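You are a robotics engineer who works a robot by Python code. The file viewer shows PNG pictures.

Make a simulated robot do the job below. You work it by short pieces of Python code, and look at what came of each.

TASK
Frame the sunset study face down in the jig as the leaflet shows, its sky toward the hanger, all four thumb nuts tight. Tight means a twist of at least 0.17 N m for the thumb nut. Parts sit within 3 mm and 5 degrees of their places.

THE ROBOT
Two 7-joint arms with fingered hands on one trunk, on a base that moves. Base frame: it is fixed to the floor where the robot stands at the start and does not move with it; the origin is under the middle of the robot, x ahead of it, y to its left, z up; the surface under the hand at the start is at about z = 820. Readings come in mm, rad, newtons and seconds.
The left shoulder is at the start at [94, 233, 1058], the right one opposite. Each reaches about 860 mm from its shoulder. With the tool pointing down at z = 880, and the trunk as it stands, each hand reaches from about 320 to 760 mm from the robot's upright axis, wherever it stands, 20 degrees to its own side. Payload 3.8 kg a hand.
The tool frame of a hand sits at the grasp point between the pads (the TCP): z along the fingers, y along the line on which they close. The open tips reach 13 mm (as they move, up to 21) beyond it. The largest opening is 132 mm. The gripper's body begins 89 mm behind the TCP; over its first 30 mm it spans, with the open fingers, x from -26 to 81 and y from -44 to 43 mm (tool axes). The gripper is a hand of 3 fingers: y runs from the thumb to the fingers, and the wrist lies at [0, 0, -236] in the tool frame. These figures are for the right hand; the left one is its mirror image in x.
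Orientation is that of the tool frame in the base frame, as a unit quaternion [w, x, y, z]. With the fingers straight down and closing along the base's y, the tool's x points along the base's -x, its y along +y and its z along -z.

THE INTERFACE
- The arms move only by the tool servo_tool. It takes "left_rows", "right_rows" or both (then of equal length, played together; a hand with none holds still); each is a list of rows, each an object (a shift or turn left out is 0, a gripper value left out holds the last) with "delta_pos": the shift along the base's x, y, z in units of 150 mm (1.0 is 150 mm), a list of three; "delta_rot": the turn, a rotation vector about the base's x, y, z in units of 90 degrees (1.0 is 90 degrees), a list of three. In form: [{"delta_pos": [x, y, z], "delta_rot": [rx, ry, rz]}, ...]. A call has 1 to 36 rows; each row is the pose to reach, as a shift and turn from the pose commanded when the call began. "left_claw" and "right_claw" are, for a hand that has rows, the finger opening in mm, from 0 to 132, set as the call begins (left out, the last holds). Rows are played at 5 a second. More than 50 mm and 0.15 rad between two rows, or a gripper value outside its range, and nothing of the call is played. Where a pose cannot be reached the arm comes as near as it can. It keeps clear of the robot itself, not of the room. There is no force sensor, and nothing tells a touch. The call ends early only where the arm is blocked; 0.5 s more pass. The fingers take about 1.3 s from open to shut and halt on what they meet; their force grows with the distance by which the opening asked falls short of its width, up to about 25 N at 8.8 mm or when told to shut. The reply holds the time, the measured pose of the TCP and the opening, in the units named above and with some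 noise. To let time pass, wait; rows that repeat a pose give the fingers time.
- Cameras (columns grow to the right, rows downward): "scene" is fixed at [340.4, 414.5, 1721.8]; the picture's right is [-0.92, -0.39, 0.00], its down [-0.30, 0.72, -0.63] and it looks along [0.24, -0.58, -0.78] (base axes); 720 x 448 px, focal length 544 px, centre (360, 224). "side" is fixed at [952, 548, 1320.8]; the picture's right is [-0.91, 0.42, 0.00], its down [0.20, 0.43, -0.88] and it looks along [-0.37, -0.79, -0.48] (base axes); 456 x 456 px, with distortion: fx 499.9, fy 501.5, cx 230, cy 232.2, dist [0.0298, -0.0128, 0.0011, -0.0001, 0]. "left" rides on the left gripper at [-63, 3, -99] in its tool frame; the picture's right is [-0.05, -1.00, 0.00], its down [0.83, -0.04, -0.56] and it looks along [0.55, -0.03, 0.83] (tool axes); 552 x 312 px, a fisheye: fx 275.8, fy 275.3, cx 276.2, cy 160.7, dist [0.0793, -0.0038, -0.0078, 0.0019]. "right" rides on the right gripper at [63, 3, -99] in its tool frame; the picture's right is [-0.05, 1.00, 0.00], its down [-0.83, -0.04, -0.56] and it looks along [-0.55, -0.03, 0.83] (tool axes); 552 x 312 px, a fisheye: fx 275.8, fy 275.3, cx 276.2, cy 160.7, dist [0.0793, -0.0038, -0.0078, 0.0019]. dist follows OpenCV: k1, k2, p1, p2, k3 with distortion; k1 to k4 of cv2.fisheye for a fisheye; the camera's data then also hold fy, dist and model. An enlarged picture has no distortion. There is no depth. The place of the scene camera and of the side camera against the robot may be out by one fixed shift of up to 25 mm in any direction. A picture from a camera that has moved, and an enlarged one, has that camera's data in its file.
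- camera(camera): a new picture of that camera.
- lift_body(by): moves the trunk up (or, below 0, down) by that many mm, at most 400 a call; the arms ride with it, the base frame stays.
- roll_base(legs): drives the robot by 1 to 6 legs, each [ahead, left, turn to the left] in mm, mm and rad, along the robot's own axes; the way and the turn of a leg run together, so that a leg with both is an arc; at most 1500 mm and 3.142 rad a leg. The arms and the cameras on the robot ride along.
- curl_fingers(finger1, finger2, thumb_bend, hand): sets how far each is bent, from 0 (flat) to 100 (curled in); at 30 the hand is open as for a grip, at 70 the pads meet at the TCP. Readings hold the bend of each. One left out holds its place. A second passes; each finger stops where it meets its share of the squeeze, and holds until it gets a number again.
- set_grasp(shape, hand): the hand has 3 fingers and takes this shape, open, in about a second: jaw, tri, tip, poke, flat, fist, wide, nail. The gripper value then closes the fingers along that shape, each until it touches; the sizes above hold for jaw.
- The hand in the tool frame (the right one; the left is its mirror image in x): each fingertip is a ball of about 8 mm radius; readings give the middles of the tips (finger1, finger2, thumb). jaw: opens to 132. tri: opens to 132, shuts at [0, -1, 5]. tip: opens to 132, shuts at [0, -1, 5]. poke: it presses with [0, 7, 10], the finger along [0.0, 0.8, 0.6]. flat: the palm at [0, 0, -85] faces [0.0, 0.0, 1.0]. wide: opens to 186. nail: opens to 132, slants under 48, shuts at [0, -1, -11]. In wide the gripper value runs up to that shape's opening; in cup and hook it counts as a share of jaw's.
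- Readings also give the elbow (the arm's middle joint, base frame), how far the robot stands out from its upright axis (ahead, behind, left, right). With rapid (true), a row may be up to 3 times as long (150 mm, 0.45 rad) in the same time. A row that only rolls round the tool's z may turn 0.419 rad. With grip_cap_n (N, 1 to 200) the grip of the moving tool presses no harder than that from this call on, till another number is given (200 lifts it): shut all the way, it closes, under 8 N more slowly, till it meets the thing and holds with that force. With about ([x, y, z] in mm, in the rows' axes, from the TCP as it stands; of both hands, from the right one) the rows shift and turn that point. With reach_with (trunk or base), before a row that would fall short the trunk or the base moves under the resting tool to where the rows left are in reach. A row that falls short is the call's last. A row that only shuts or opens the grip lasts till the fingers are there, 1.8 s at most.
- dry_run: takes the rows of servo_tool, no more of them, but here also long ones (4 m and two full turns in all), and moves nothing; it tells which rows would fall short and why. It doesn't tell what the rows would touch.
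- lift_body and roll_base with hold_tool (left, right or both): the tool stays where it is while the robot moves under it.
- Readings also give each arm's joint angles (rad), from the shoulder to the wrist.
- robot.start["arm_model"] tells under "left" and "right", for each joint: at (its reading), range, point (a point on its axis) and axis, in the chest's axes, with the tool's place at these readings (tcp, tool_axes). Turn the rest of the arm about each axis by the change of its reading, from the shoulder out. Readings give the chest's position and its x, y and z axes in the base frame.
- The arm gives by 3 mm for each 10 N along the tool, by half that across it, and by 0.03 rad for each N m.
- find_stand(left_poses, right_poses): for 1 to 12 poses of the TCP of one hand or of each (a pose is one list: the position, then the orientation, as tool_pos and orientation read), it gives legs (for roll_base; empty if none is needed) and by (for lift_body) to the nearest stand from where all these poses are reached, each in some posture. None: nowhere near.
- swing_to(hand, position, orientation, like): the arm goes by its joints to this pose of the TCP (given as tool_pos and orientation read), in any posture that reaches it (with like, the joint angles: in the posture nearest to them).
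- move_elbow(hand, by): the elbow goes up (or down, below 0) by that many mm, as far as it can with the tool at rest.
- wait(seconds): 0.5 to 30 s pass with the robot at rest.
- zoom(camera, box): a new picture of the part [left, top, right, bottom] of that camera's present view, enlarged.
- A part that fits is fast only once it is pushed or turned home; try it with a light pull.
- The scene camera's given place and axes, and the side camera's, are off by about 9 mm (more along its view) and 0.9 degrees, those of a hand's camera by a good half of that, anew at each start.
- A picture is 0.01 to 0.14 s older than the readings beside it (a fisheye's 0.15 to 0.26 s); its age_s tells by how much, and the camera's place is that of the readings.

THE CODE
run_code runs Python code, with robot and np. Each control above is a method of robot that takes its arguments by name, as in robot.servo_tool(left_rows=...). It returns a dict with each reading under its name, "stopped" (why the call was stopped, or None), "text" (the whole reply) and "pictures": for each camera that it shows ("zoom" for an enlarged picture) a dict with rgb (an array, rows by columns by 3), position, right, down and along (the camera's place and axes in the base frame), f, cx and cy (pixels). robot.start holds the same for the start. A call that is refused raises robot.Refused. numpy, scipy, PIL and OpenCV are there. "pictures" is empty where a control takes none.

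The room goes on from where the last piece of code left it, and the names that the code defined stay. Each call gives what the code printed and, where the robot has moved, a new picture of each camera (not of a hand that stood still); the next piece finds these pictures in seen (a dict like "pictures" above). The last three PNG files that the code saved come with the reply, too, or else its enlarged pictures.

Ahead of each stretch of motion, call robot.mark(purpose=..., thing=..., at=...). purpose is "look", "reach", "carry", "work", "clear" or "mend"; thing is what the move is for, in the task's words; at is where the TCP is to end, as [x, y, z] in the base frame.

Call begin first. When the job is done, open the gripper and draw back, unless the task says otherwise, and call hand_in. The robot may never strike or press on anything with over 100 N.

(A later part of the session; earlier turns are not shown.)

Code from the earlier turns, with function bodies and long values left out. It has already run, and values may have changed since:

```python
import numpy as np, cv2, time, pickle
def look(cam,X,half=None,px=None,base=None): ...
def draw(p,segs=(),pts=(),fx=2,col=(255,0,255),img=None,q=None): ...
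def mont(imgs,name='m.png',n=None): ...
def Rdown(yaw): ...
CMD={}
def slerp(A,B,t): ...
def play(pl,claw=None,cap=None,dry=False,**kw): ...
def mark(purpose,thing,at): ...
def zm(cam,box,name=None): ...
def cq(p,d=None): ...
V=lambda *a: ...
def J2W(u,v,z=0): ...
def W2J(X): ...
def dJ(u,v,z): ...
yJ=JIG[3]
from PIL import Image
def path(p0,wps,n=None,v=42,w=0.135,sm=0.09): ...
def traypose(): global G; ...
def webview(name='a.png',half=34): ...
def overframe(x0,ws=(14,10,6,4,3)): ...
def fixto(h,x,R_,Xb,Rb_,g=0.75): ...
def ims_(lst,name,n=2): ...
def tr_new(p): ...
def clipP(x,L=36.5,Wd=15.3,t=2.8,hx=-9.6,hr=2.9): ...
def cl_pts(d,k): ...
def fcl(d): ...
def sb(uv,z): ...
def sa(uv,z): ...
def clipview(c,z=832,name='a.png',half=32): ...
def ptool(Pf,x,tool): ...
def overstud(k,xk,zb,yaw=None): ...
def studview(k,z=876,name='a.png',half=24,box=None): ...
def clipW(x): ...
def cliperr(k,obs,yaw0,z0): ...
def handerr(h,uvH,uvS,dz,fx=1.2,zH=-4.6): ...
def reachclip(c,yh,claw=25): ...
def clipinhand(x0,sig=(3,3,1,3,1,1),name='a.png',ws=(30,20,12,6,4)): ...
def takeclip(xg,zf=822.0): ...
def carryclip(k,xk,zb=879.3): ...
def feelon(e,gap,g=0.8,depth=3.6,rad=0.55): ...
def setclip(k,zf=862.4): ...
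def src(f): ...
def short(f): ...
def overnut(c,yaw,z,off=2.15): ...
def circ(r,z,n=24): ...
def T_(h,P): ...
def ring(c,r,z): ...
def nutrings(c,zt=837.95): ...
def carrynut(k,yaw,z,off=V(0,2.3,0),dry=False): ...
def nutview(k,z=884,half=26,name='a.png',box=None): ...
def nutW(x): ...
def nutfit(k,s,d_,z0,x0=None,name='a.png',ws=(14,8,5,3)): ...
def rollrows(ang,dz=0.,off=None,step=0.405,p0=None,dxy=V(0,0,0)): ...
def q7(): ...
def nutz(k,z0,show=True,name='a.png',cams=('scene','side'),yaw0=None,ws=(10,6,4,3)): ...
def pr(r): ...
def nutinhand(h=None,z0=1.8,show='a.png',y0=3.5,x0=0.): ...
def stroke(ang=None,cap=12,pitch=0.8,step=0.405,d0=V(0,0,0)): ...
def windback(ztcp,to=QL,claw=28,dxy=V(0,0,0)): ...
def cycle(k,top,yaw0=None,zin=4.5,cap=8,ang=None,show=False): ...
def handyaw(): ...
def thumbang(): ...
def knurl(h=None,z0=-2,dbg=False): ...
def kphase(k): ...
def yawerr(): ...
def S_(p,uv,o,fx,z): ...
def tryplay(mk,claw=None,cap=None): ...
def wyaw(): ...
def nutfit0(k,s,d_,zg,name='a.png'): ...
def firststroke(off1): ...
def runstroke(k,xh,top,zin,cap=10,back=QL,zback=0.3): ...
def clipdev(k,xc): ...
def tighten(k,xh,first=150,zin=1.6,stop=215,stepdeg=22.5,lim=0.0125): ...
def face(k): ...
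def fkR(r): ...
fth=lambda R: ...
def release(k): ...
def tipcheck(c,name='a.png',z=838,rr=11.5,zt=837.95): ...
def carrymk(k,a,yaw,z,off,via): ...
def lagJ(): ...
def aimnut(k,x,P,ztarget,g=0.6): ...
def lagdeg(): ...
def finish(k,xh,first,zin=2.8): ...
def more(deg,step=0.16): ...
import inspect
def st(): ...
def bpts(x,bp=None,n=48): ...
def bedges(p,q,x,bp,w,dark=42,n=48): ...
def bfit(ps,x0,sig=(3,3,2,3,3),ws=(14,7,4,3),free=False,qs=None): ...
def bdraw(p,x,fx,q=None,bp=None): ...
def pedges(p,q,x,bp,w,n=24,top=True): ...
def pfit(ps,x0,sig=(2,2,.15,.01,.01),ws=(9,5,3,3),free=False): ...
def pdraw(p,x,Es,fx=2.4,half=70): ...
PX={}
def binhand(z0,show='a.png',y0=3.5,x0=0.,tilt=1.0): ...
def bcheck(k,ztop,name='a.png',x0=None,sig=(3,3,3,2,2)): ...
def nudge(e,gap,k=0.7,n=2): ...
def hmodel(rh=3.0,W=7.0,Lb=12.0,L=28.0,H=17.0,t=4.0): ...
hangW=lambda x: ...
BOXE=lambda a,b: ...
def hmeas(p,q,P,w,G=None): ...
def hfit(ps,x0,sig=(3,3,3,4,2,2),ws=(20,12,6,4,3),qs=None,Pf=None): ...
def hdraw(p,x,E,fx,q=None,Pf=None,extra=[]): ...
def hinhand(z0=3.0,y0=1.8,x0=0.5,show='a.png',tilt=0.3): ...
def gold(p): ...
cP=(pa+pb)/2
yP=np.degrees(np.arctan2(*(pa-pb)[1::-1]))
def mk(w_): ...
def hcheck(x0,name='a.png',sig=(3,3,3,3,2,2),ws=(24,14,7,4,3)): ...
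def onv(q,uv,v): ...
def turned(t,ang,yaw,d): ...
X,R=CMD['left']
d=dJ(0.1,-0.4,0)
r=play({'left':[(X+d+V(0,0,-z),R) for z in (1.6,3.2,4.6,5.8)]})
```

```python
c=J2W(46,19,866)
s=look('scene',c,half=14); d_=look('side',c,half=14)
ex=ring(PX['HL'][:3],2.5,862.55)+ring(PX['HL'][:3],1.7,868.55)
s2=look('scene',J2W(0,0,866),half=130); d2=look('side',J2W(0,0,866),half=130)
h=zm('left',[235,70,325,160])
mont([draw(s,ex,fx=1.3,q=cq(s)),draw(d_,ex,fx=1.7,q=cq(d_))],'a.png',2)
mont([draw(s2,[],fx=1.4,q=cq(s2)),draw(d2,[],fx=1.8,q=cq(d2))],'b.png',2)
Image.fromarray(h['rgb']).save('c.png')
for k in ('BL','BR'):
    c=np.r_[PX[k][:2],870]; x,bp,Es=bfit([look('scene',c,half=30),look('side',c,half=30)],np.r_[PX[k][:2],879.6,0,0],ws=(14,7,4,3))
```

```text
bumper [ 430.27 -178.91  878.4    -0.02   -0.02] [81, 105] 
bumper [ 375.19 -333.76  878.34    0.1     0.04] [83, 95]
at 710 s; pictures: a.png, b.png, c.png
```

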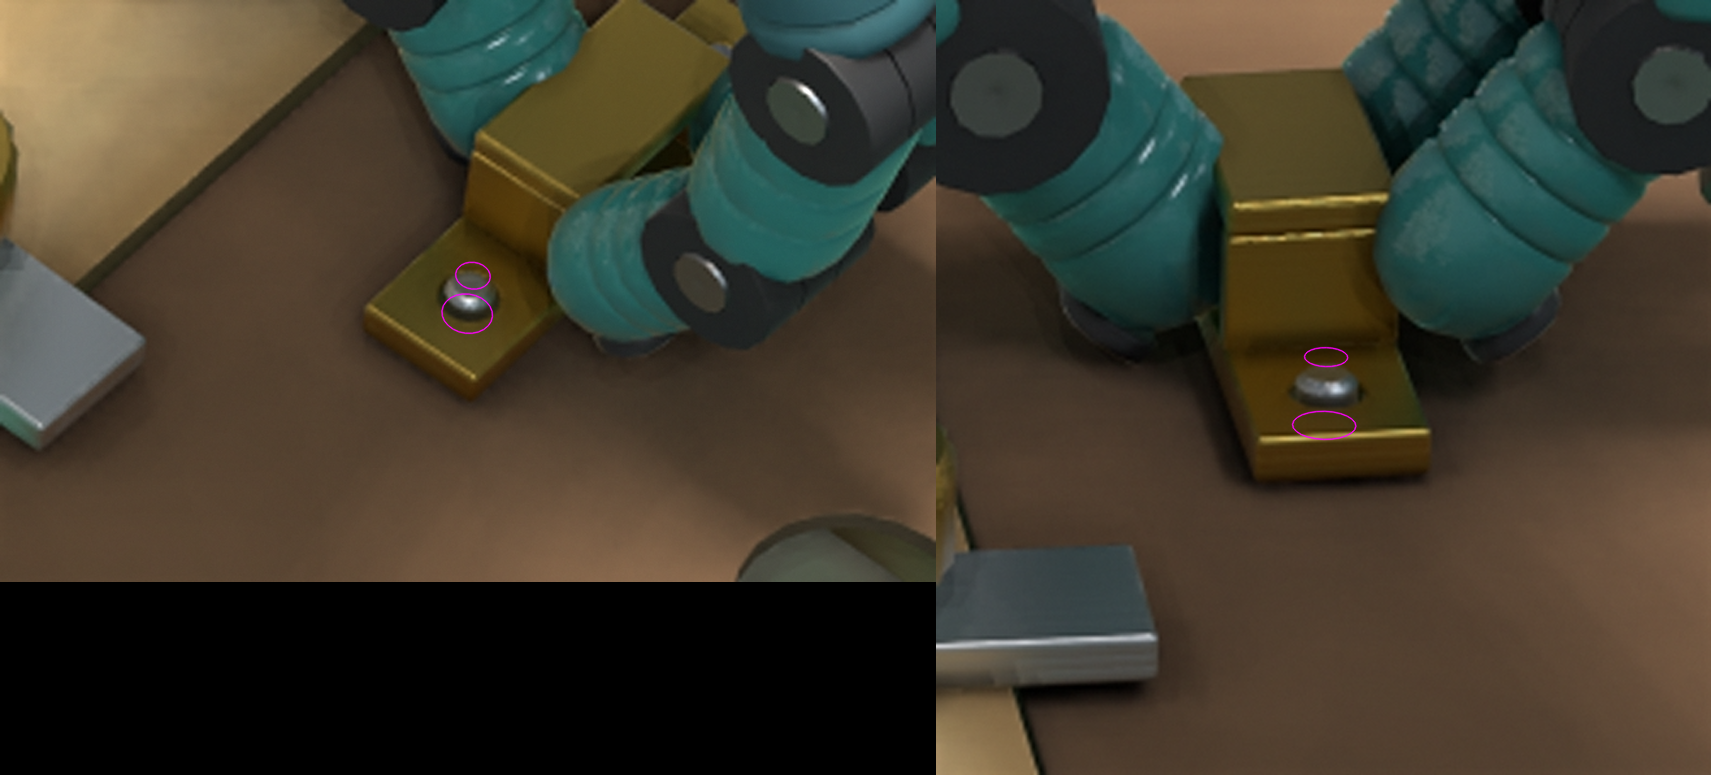

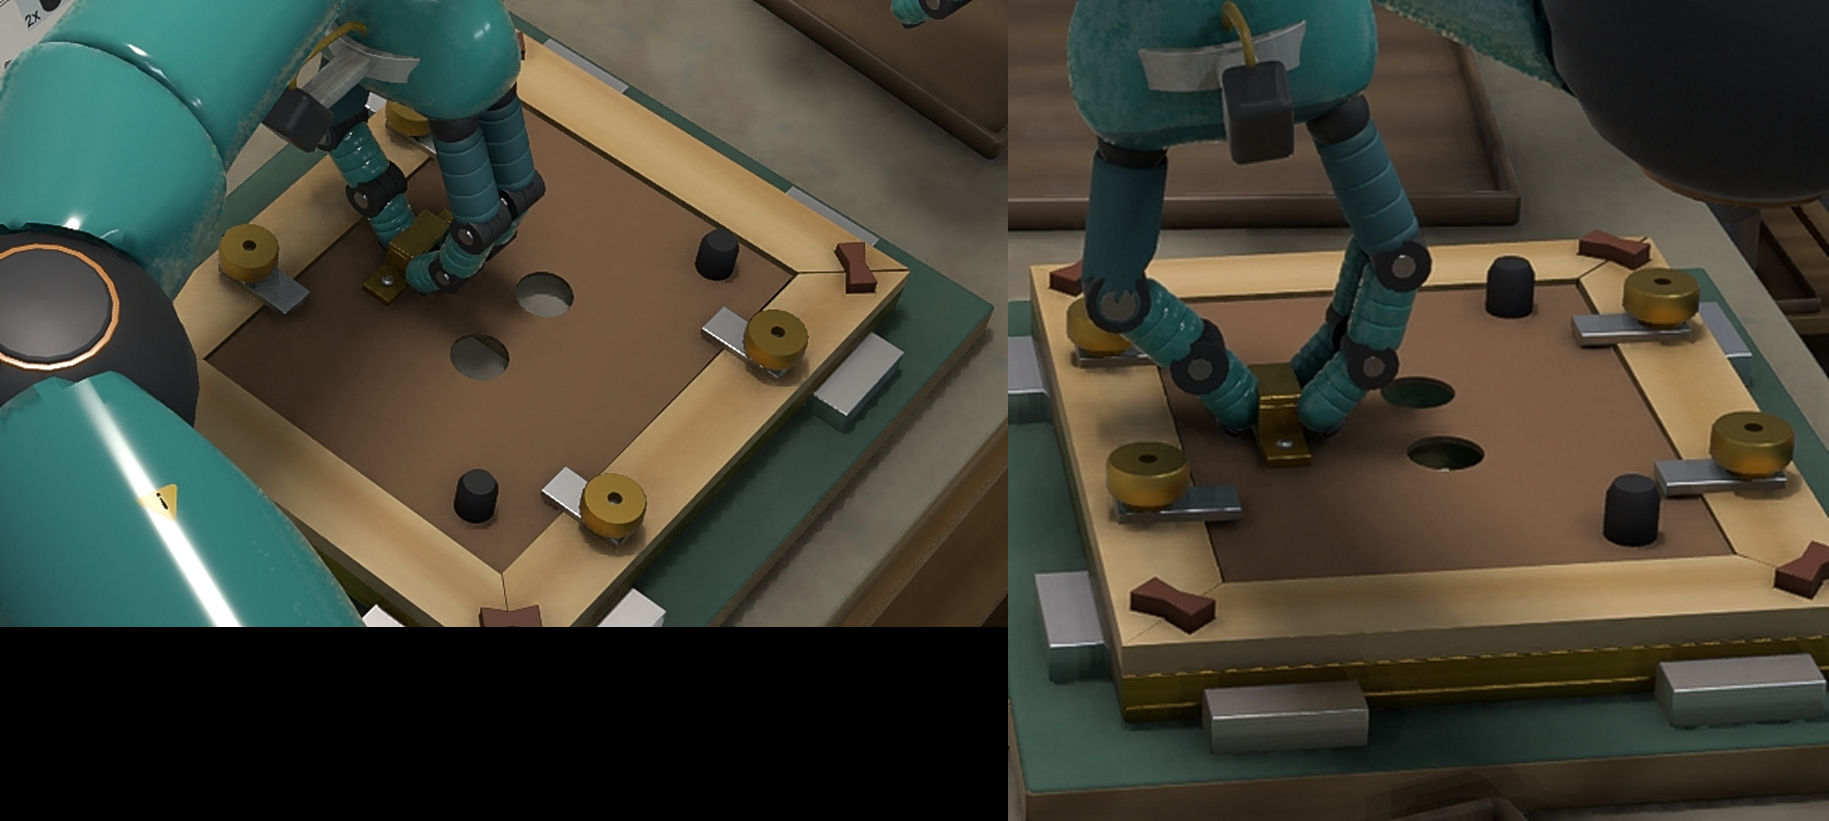

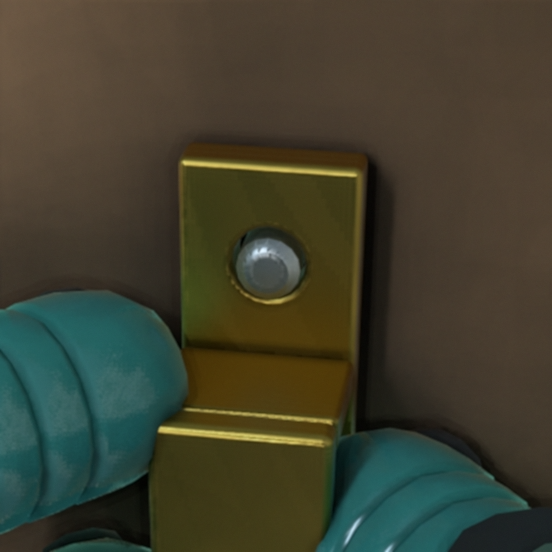

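```python
X,R=CMD['left']
mark('mend','hanger',J2W(45.9,-0.7,882))
Rn=Rdown(90.4+yJ)
T=(J2W(45.9,-0.7,882.3)-Rn@V(0.2,0.0,0),Rn)
print(W2J(X),W2J(T[0]))
X1=X+V(0,0,2.6)
rows=[(X+V(0,0,1.6),R),(X1,R)]+[(X1+(T[0]-X1)*t,slerp(R,Rn,t)) for t in (0.15,0.45,0.78,1,1)]
r=play({'left':rows},{'left':24}); pr(r)
xh_,e,ps=hcheck(np.r_[cP[:2],863,yP,0,0],sig=(3,3,3,3,6,3),ws=(24,14,7,4,3))
def bumps():
    out=[]
    for k in ('BL','BR'):
        c=np.r_[PX[k][:2],870]; x,bp,Es=bfit([look('scene',c,half=30),look('side',c,half=30)],np.r_[PX[k][:2],879.2,0,0],ws=(18,10,6,4,3)); out.append(W2J(x[:3]))
    print(np.round(out,2))
bumps()
xt,dy,_=hinhand(z0=2,show='b.png',tilt=1)
```

```text
[ 46.06  -0.83 875.5 ] [ 45.9  -0.5 882.3]
711.0 [489.6, -287.9, 881.5] [ 490.8 -287.1  882.3] 23.9 None 1.503 [[-11.5, 19.9, 4.9], [11.8, 20.2, 4.6], [0.0, -21.2, 4.1]]
hanger [ 45.71  -0.81 862.61  90.39  -0.08   0.03] sd [0.03 0.06 0.04 0.07 0.19 0.08] [85, 71] med 0.35
left hole [-0.25  0.31 -5.95] right hole [-0.11  0.43 -5.94] lag [-0.85 -1.12 -0.8 ]
bumper [ 430.26 -178.89  879.55   -0.     -0.01] [85, 105] 
bumper [ 375.11 -333.67  879.52    0.03    0.03] [82, 75] 
[[-47.5   81.08 879.55]
 [-47.38 -83.23 879.52]]
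hanger [ 42.83  -1.92 868.33  90.66  -1.68  -2.73] sd [0.04 0.14 0.25 0.08 0.17 0.23] [133] med 0.45
top in hand [ 0.93  2.85 -2.4 ] yaw rel 0.54 tilt [-1.68 -2.73]
at 711 s; pictures: scene, left, side, a.png, b.png
```

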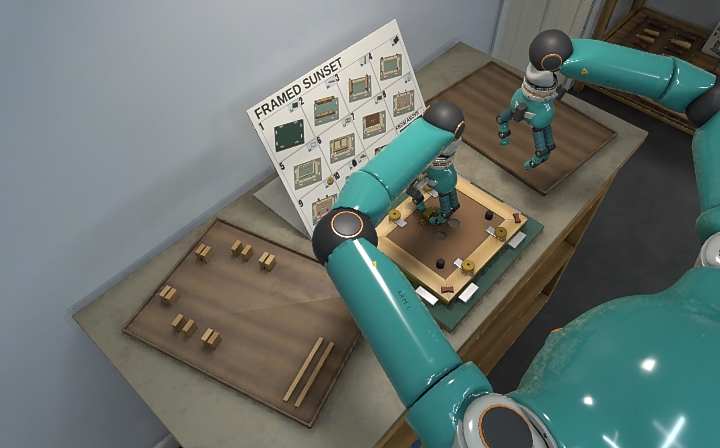

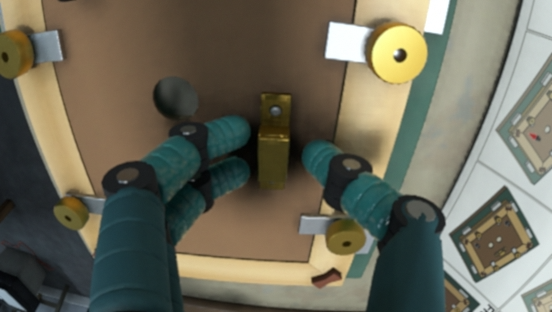

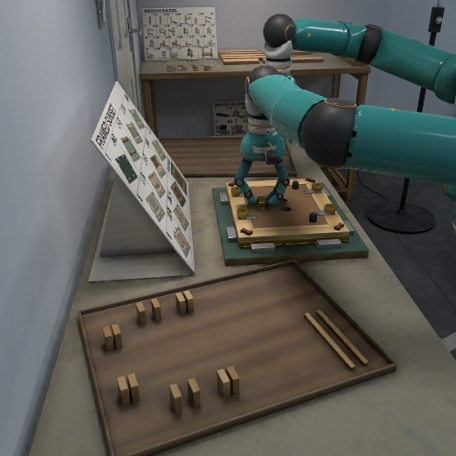

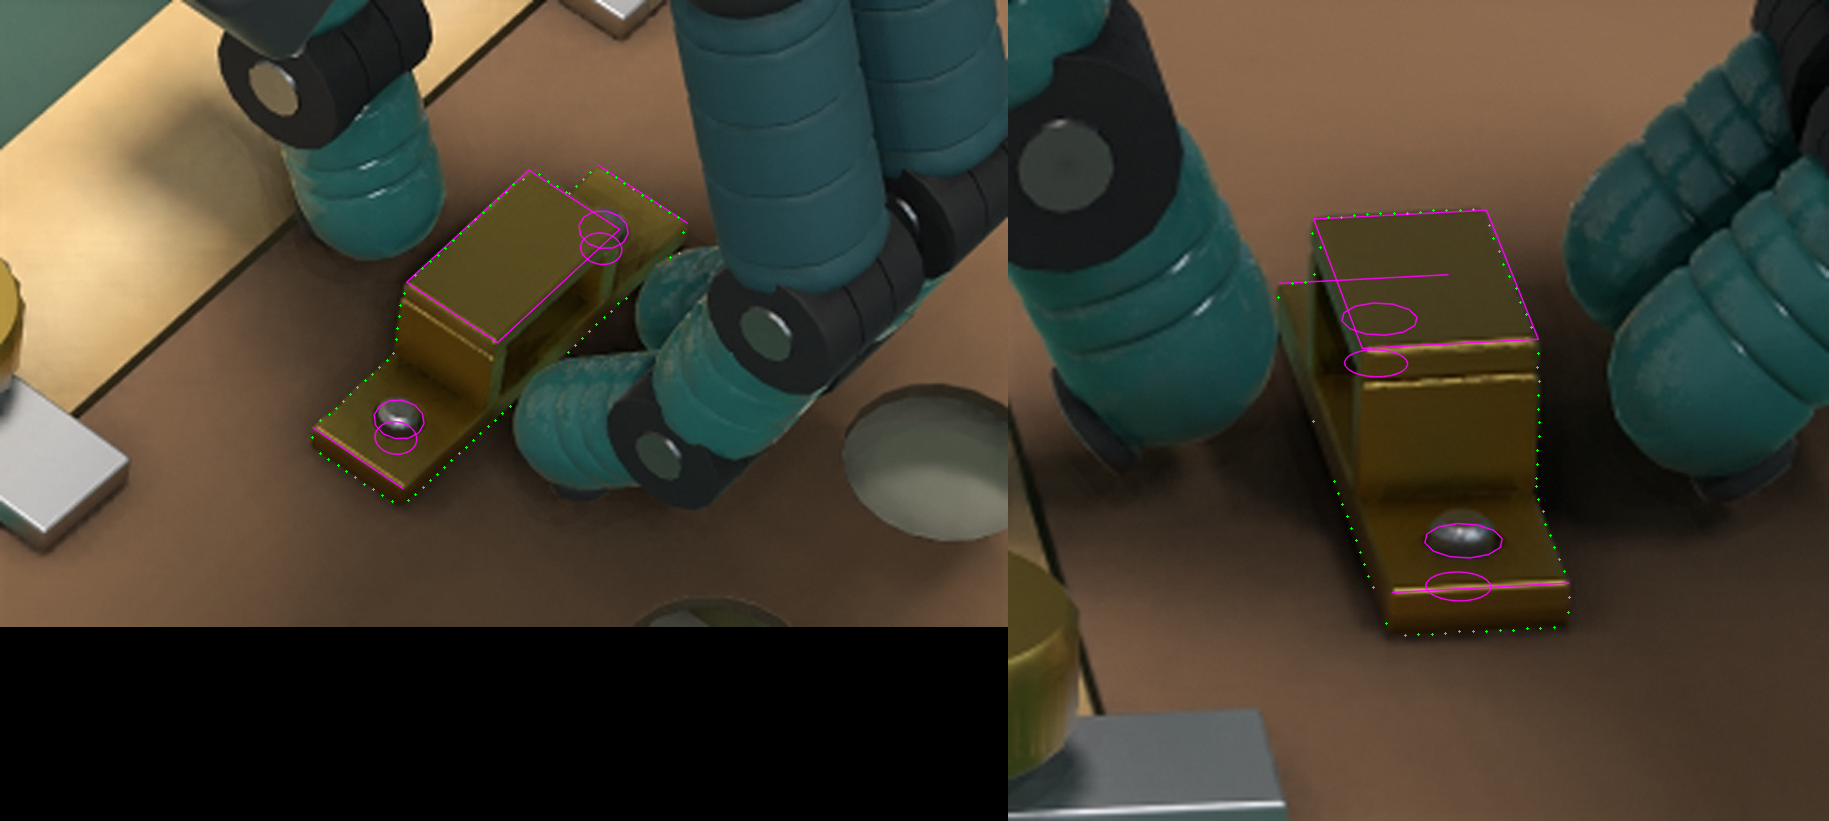

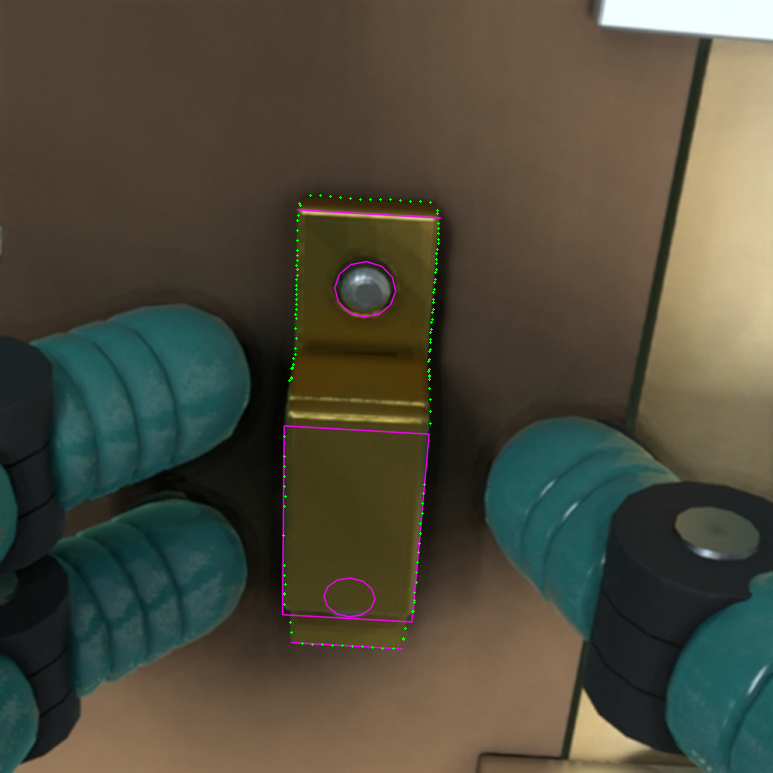

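```python
X,R=CMD['left']
mark('work','hanger',X+V(0,0,-1))
X1=X+V(0,0,0.5)
r=play({'left':[(X1,R)]*4+[(X1+V(0,0,-z),R) for z in (1.2,2.4,3.2)]},{'left':0},cap=10); pr(r)
xh_,e,ps=hcheck(np.r_[cP[:2],862.5,yP,0,0],sig=(3,3,3,3,6,3),ws=(14,7,4,3))
bumps()
```

```text
713.5 [490.8, -287.0, 881.2] [ 490.8 -287.1  879.6] 9.5 None 1.497 [[-13.2, 13.4, 5.3], [12.4, 12.5, 5.0], [-0.2, -13.3, 3.6]]
hanger [ 45.06  -1.29 862.74  89.68   0.03   0.41] sd [0.04 0.07 0.05 0.1  0.32 0.1 ] [55, 48] med 0.41
left hole [-0.66 -0.17 -5.95] right hole [-1.02 -0.06 -5.67] lag [-0.02  0.13  1.6 ]
bumper [ 430.58 -178.69  879.65   -0.02    0.06] [85, 103] 
bumper [ 374.11 -332.99  879.61    0.02    0.05] [82, 88] 
[[-47.27  81.38 879.65]
 [-48.55 -82.93 879.61]]
at 713 s; pictures: scene, left, side, a.png
```

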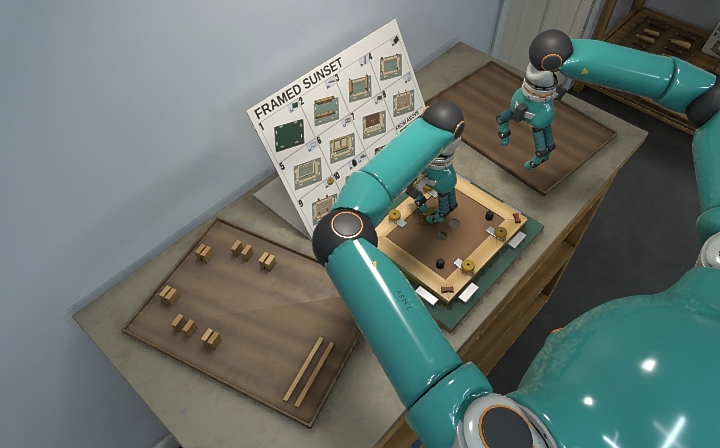

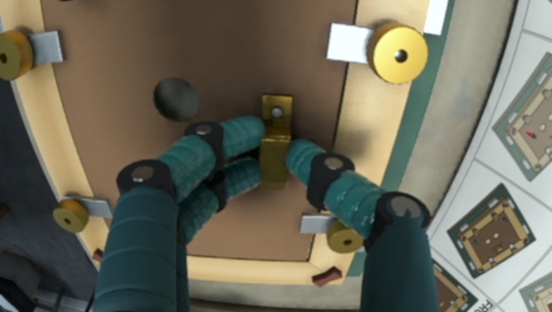

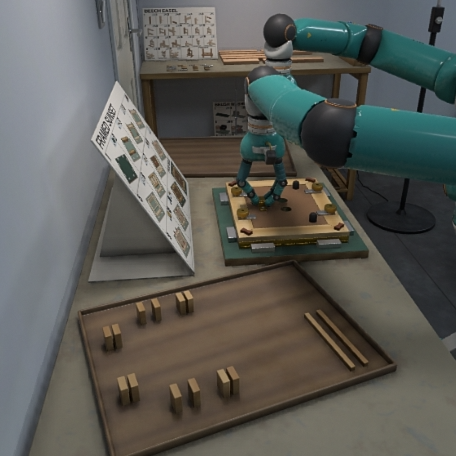

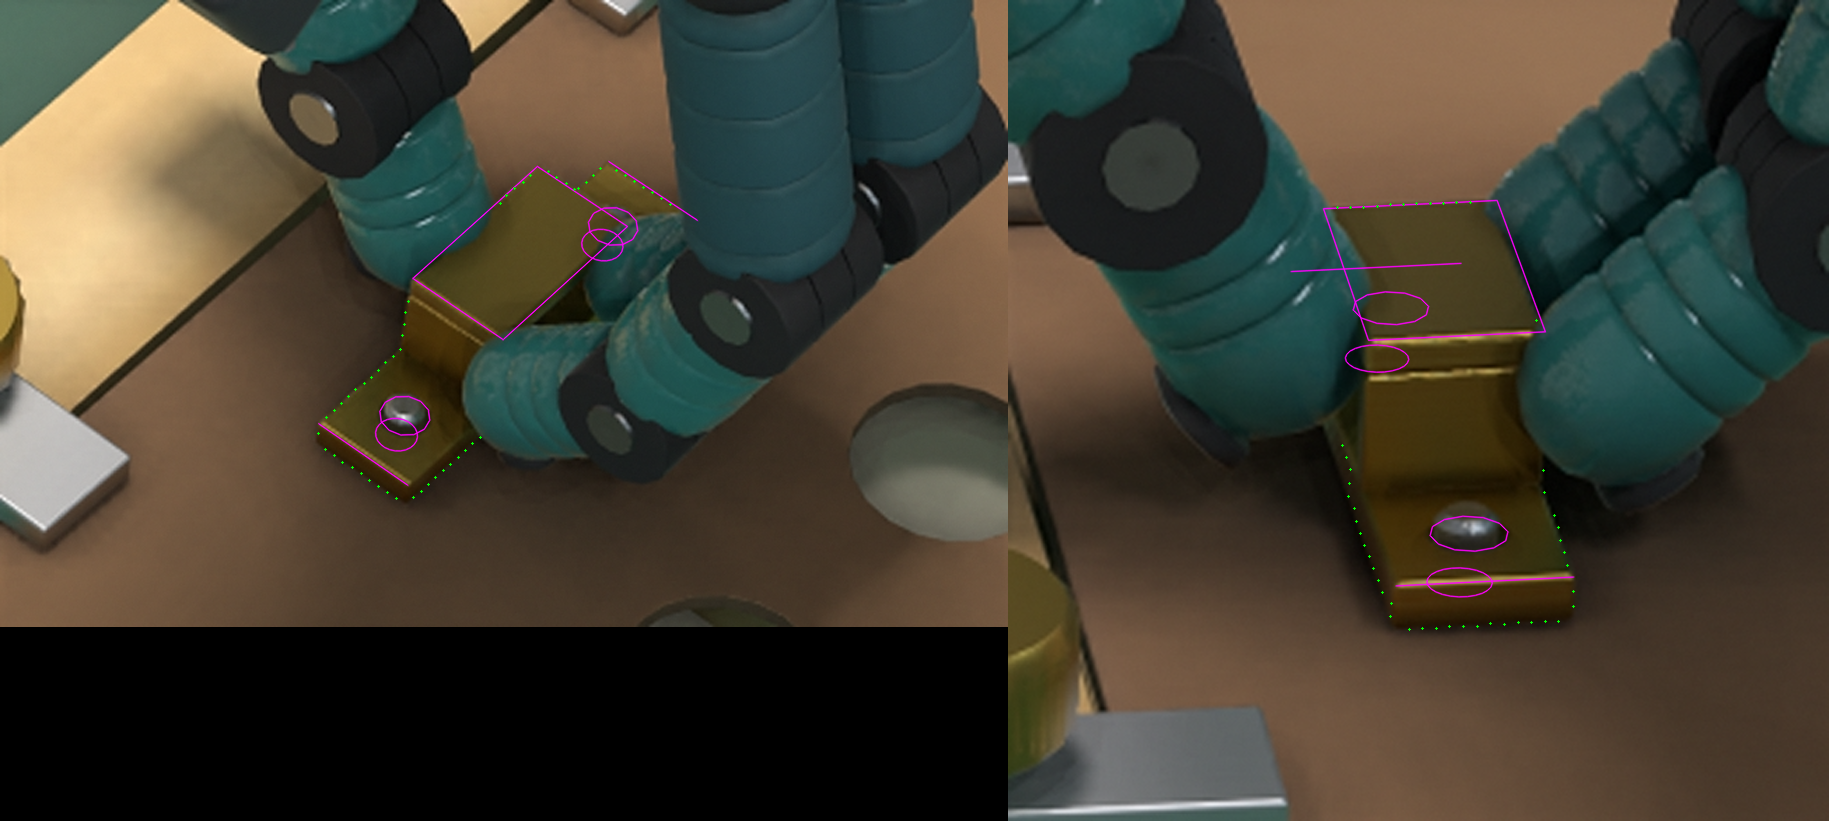

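```python
X,R=CMD['left']
r=play({'left':[(X+dJ(0.3,0,z),R) for z in (2.2,4.3)]}); pr(r)
xh_,e,ps=hcheck(np.r_[xh_[:2],862.5,yP,0,0],sig=(3,3,3,3,6,3),ws=(24,14,7,4,3))
bumps()
```

```text
714.1 [491.3, -288.1, 882.6] [ 491.1 -287.2  883.9] 9.4 None 1.497 [[-13.2, 13.4, 5.3], [12.4, 12.5, 5.0], [-0.2, -13.3, 3.6]]
hanger [ 45.73  -1.97 862.86  89.92   0.02   0.36] sd [0.05 0.07 0.05 0.11 0.38 0.1 ] [56, 46] med 0.33
left hole [-0.07 -0.85 -5.81] right hole [-0.26 -0.74 -5.56] lag [ 0.52 -0.74 -1.3 ]
bumper [ 430.54 -179.86  879.67   -0.03   -0.07] [83, 103] 
bumper [ 374.67 -334.37  879.63    0.02   -0.02] [83, 94] 
[[-46.91  80.26 879.67]
 [-47.55 -84.04 879.63]]
at 714 s; pictures: scene, side, a.png
```

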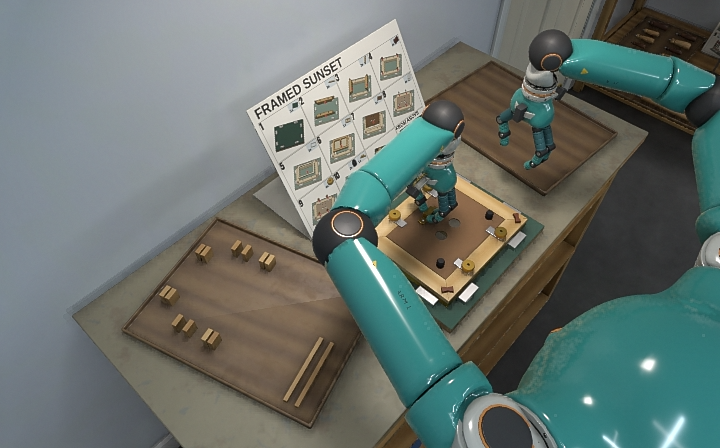

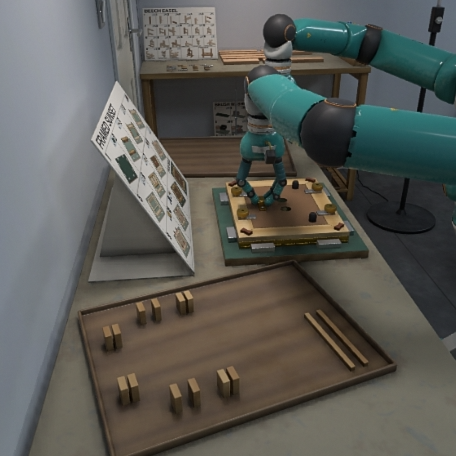

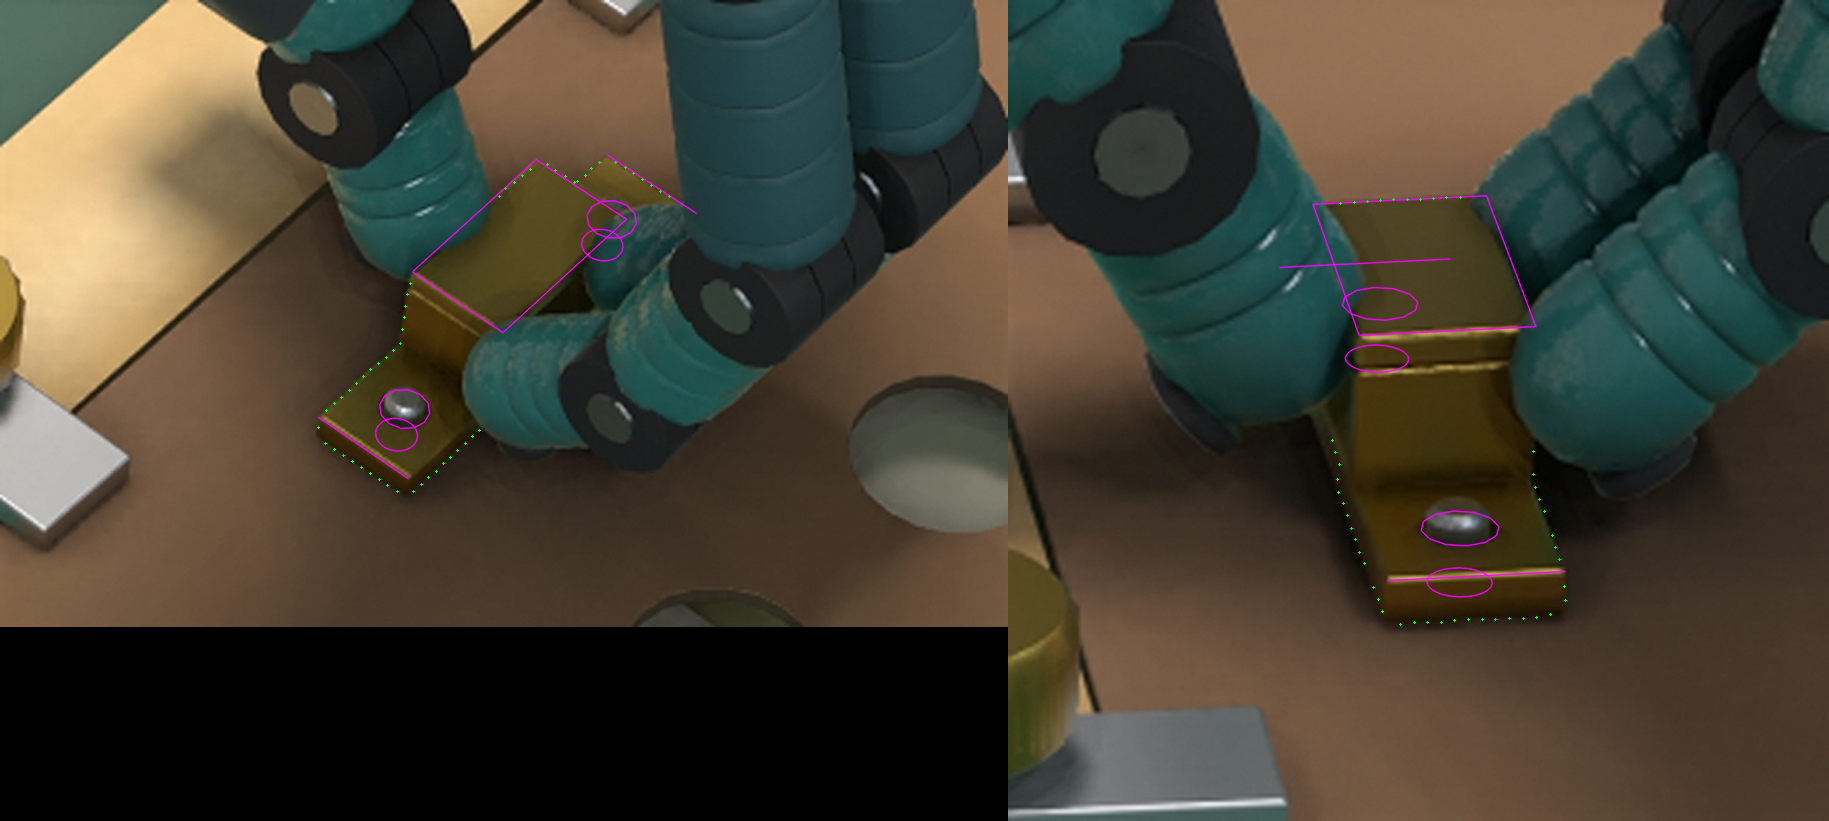

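```python
X,R=CMD['left']
Tp=J2W(-40,190,1000)
mark('clear','hanger',Tp)
def mk(w_):
    S=(X+V(0,0,14),R)
    wp=[(X+dJ(-3,4,50),R),(Tp,R)]
    return [(X,R),(X,R),(X+V(0,0,4),R),S]+path(S,wp)
r=tryplay(mk,40,cap=200); pr(r)
s2=look('scene',J2W(0,0,860),half=185); d2=look('side',J2W(0,0,860),half=160)
mont([draw(s2,[],fx=2.2,q=cq(s2))],'b.png',1); mont([draw(d2,[],fx=2.2,q=cq(d2))],'c.png',1)
bumps()
xh_,e,ps=hcheck(np.r_[xh_[:2],862.5,yP,0,0],sig=(3,3,3,3,6,3),ws=(24,14,7,4,3))
```

```text
rows 12 w 0.3
718.0 [472.9, -78.4, 1001.0] [ 474.   -78.8 1000. ] 39.3 None 1.73 [[-12.0, 28.5, 6.1], [11.9, 27.5, 5.5], [0.3, -28.8, 3.9]]
bumper [ 430.67 -179.89  879.68   -0.02    0.02] [57, 103] 
bumper [ 374.79 -334.42  879.62    0.01   -0.02] [81, 98] 
[[-46.78  80.28 879.68]
 [-47.43 -84.04 879.62]]
hanger [ 46.07  -2.2  862.27  90.37  -0.7    0.12] sd [0.03 0.1  0.08 0.07 0.19 0.1 ] [17, 86] med 0.5
left hole [ 0.12 -1.08 -6.33] right hole [ 0.25 -0.96 -6.24] lag [-1.14  0.06  1.  ]
at 718 s; pictures: scene, left, side, b.png, c.png, a.png
```

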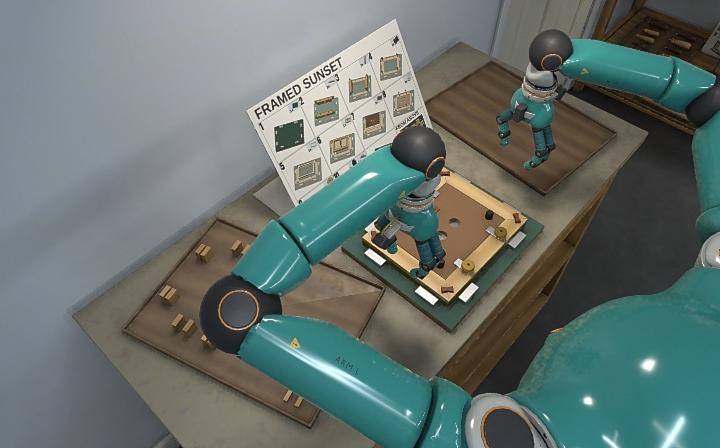

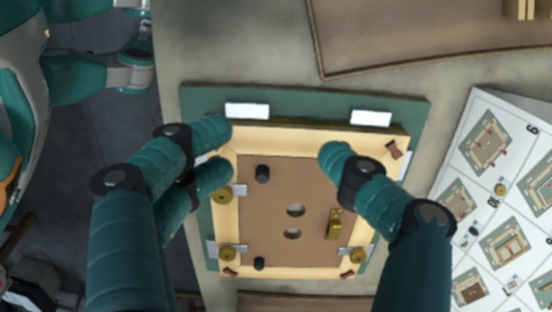

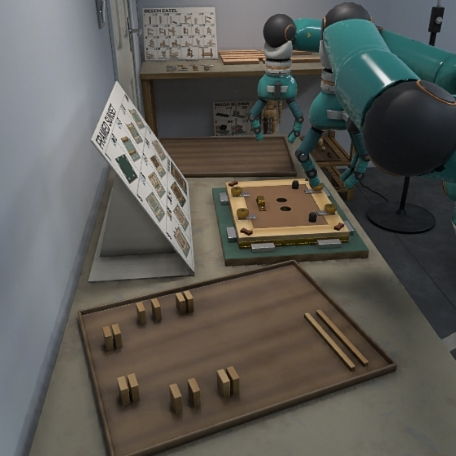

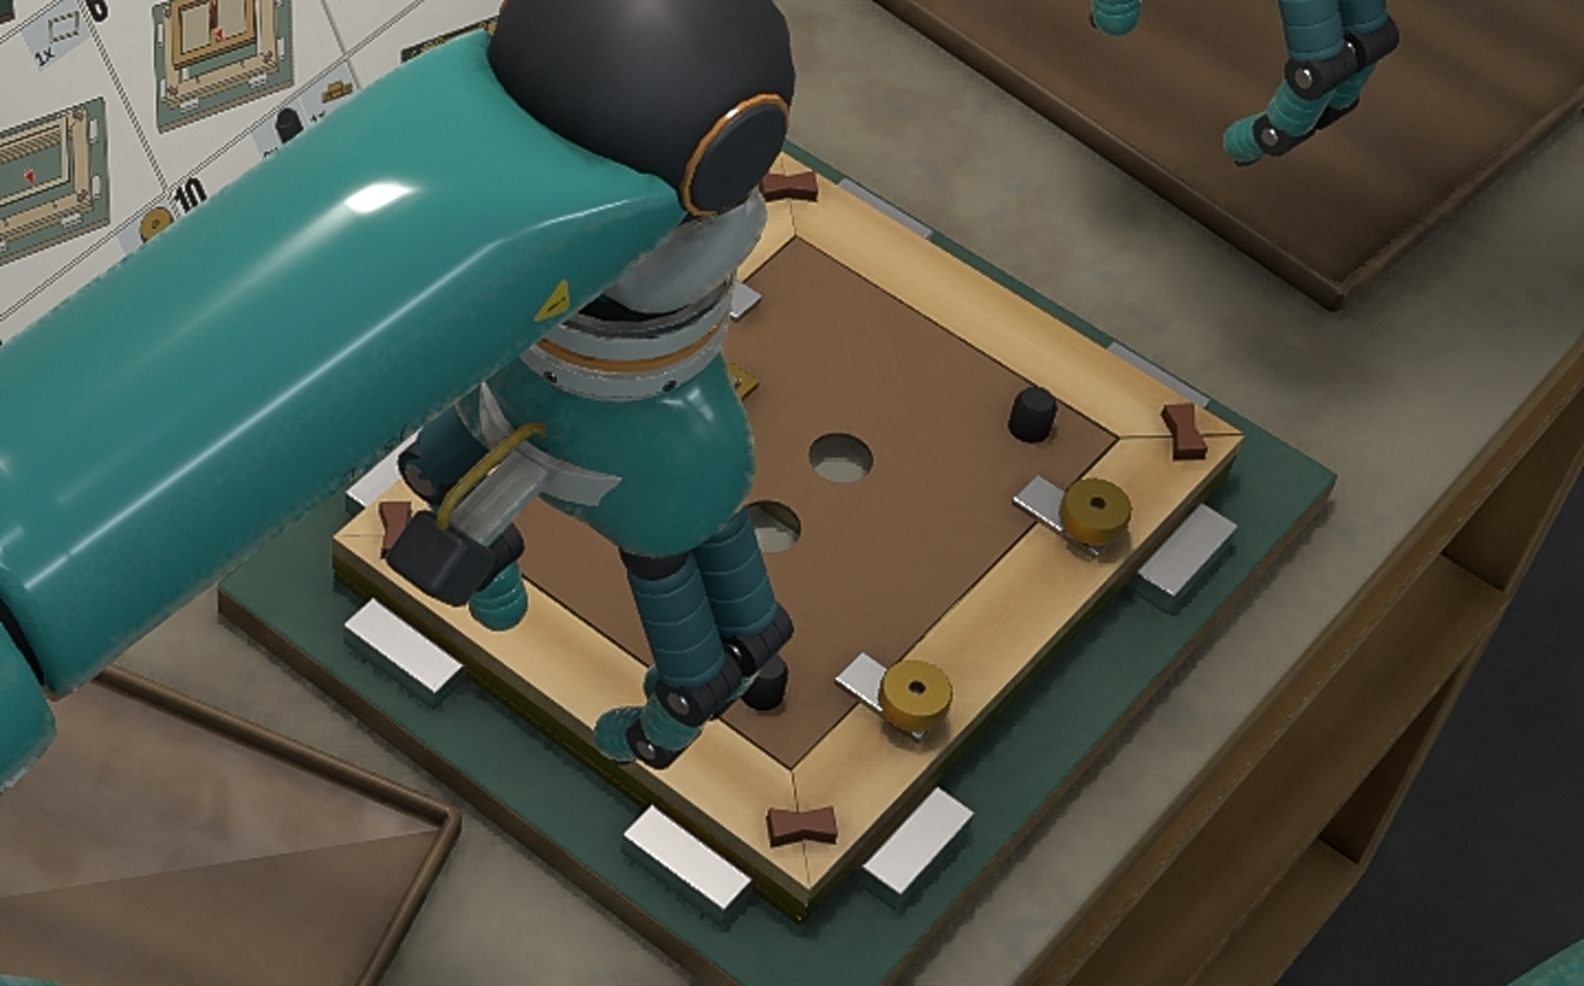

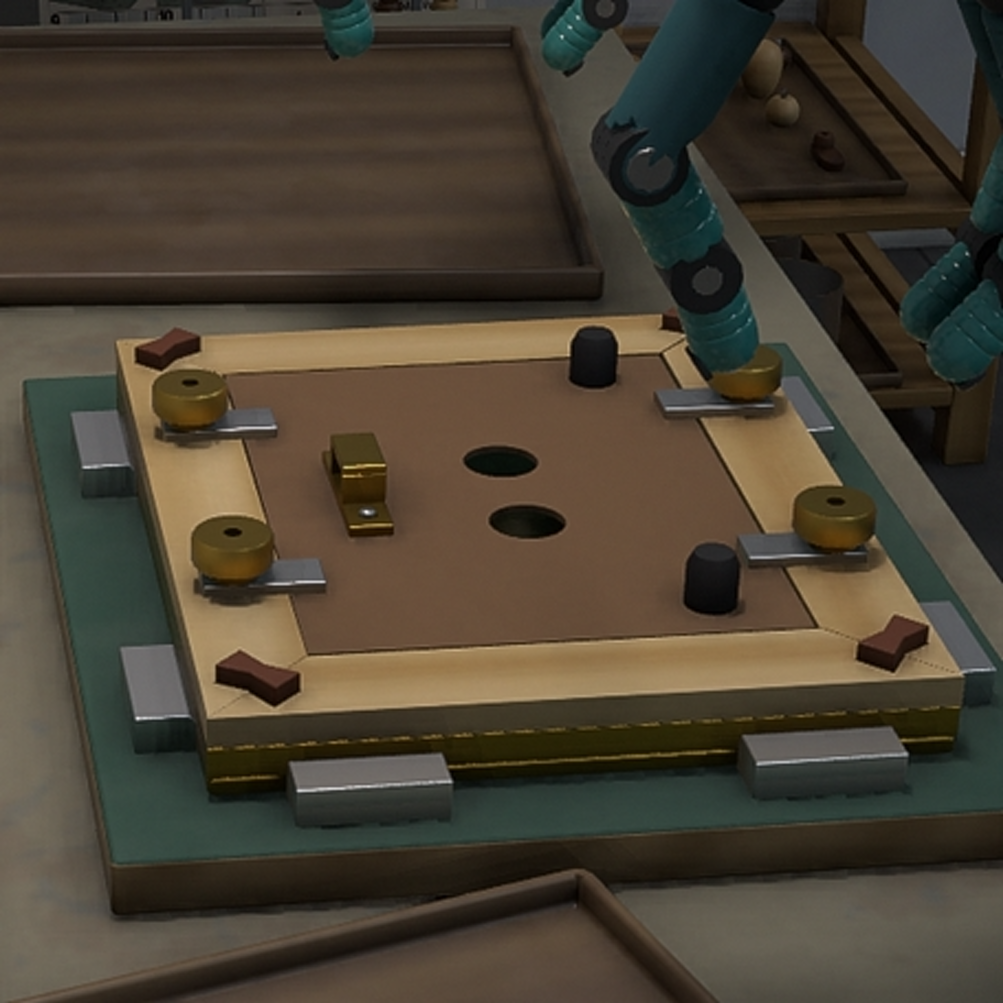

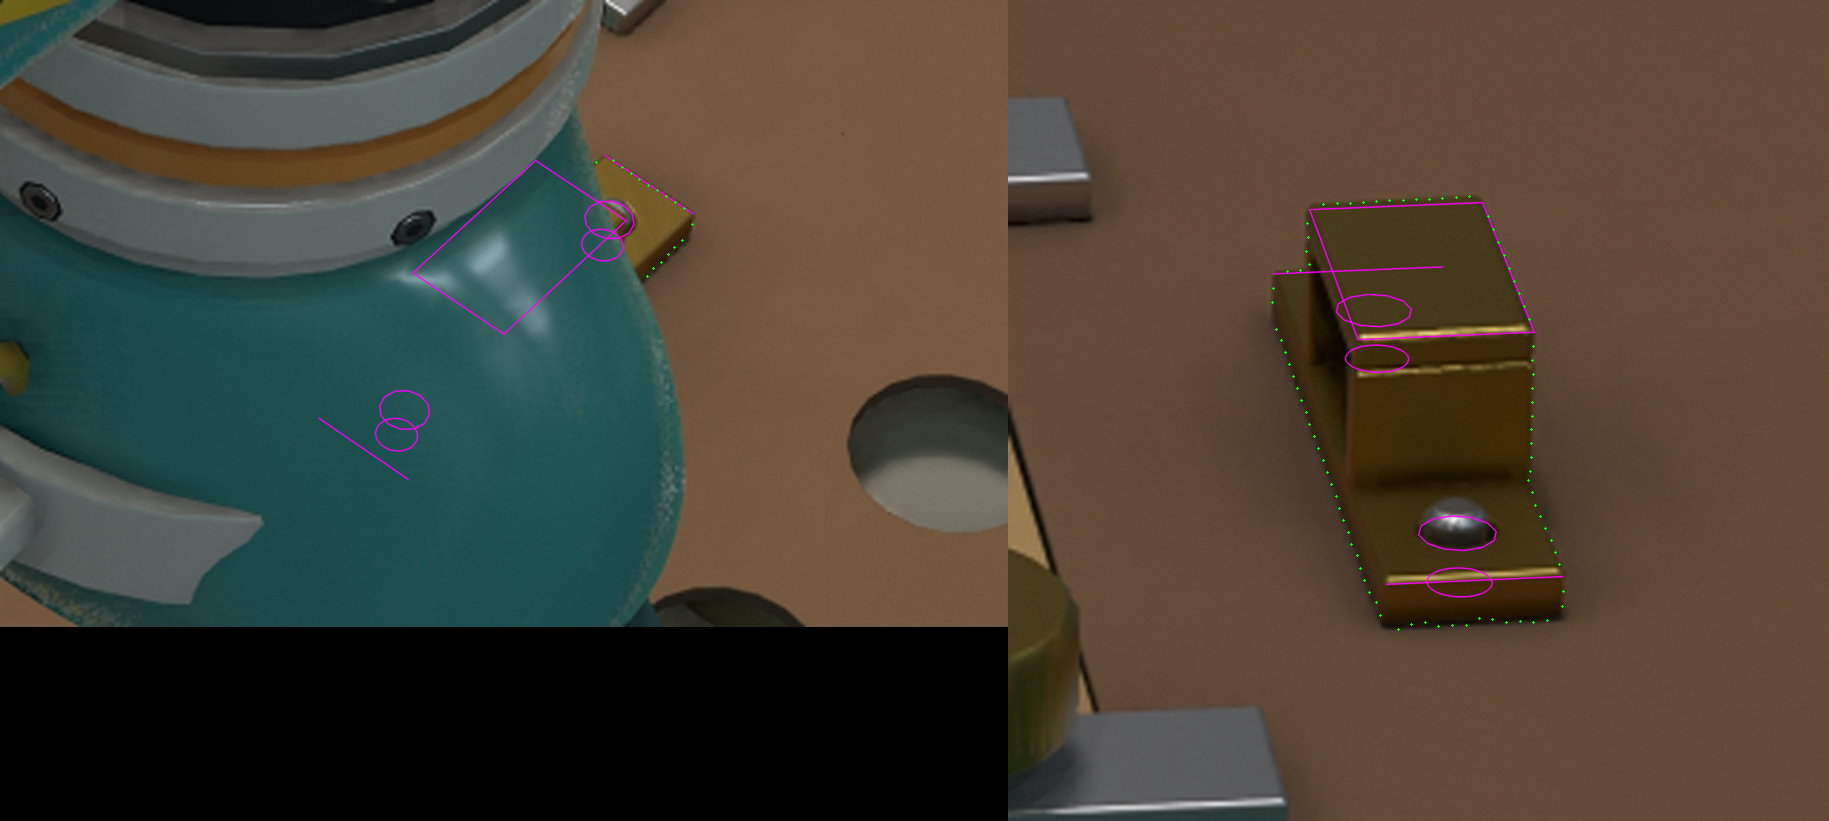

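```python
for k in ('NL','NR','FL','FR'):
    try: nutz(k,880.6,show=False,cams=('scene','side') if k[0]=='N' else ('side',))
    except Exception as ex: print(k,ex)
h=zm('left',[190,120,400,295]); Image.fromarray(h['rgb']).resize((1000,int(1000*h['rgb'].shape[0]/h['rgb'].shape[1]))).save('a.png')
s0=robot.start['pictures']; now=robot.camera(camera='side')['pictures']['side']; nows=robot.camera(camera='scene')['pictures']['scene']
A=np.hstack([s0['side']['rgb'],now['rgb']]); Image.fromarray(A).resize((A.shape[1]*2,A.shape[0]*2)).save('b.png')
A=np.hstack([s0['scene']['rgb'],nows['rgb']]); Image.fromarray(A).resize((int(A.shape[1]*1.25),int(A.shape[0]*1.25))).save('c.png')
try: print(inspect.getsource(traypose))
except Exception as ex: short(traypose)
```

```text
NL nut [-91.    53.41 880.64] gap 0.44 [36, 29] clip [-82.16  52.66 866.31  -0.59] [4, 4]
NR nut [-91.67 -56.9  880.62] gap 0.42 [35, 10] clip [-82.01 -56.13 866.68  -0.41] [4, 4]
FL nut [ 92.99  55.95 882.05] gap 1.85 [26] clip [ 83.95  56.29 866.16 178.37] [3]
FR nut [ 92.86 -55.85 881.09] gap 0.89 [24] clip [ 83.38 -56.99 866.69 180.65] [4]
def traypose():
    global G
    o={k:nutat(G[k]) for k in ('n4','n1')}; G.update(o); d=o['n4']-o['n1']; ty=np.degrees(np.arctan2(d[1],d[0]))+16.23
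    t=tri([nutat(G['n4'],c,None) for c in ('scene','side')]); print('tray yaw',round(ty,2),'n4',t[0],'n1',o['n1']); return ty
at 718 s; pictures: a.png, b.png, c.png
```

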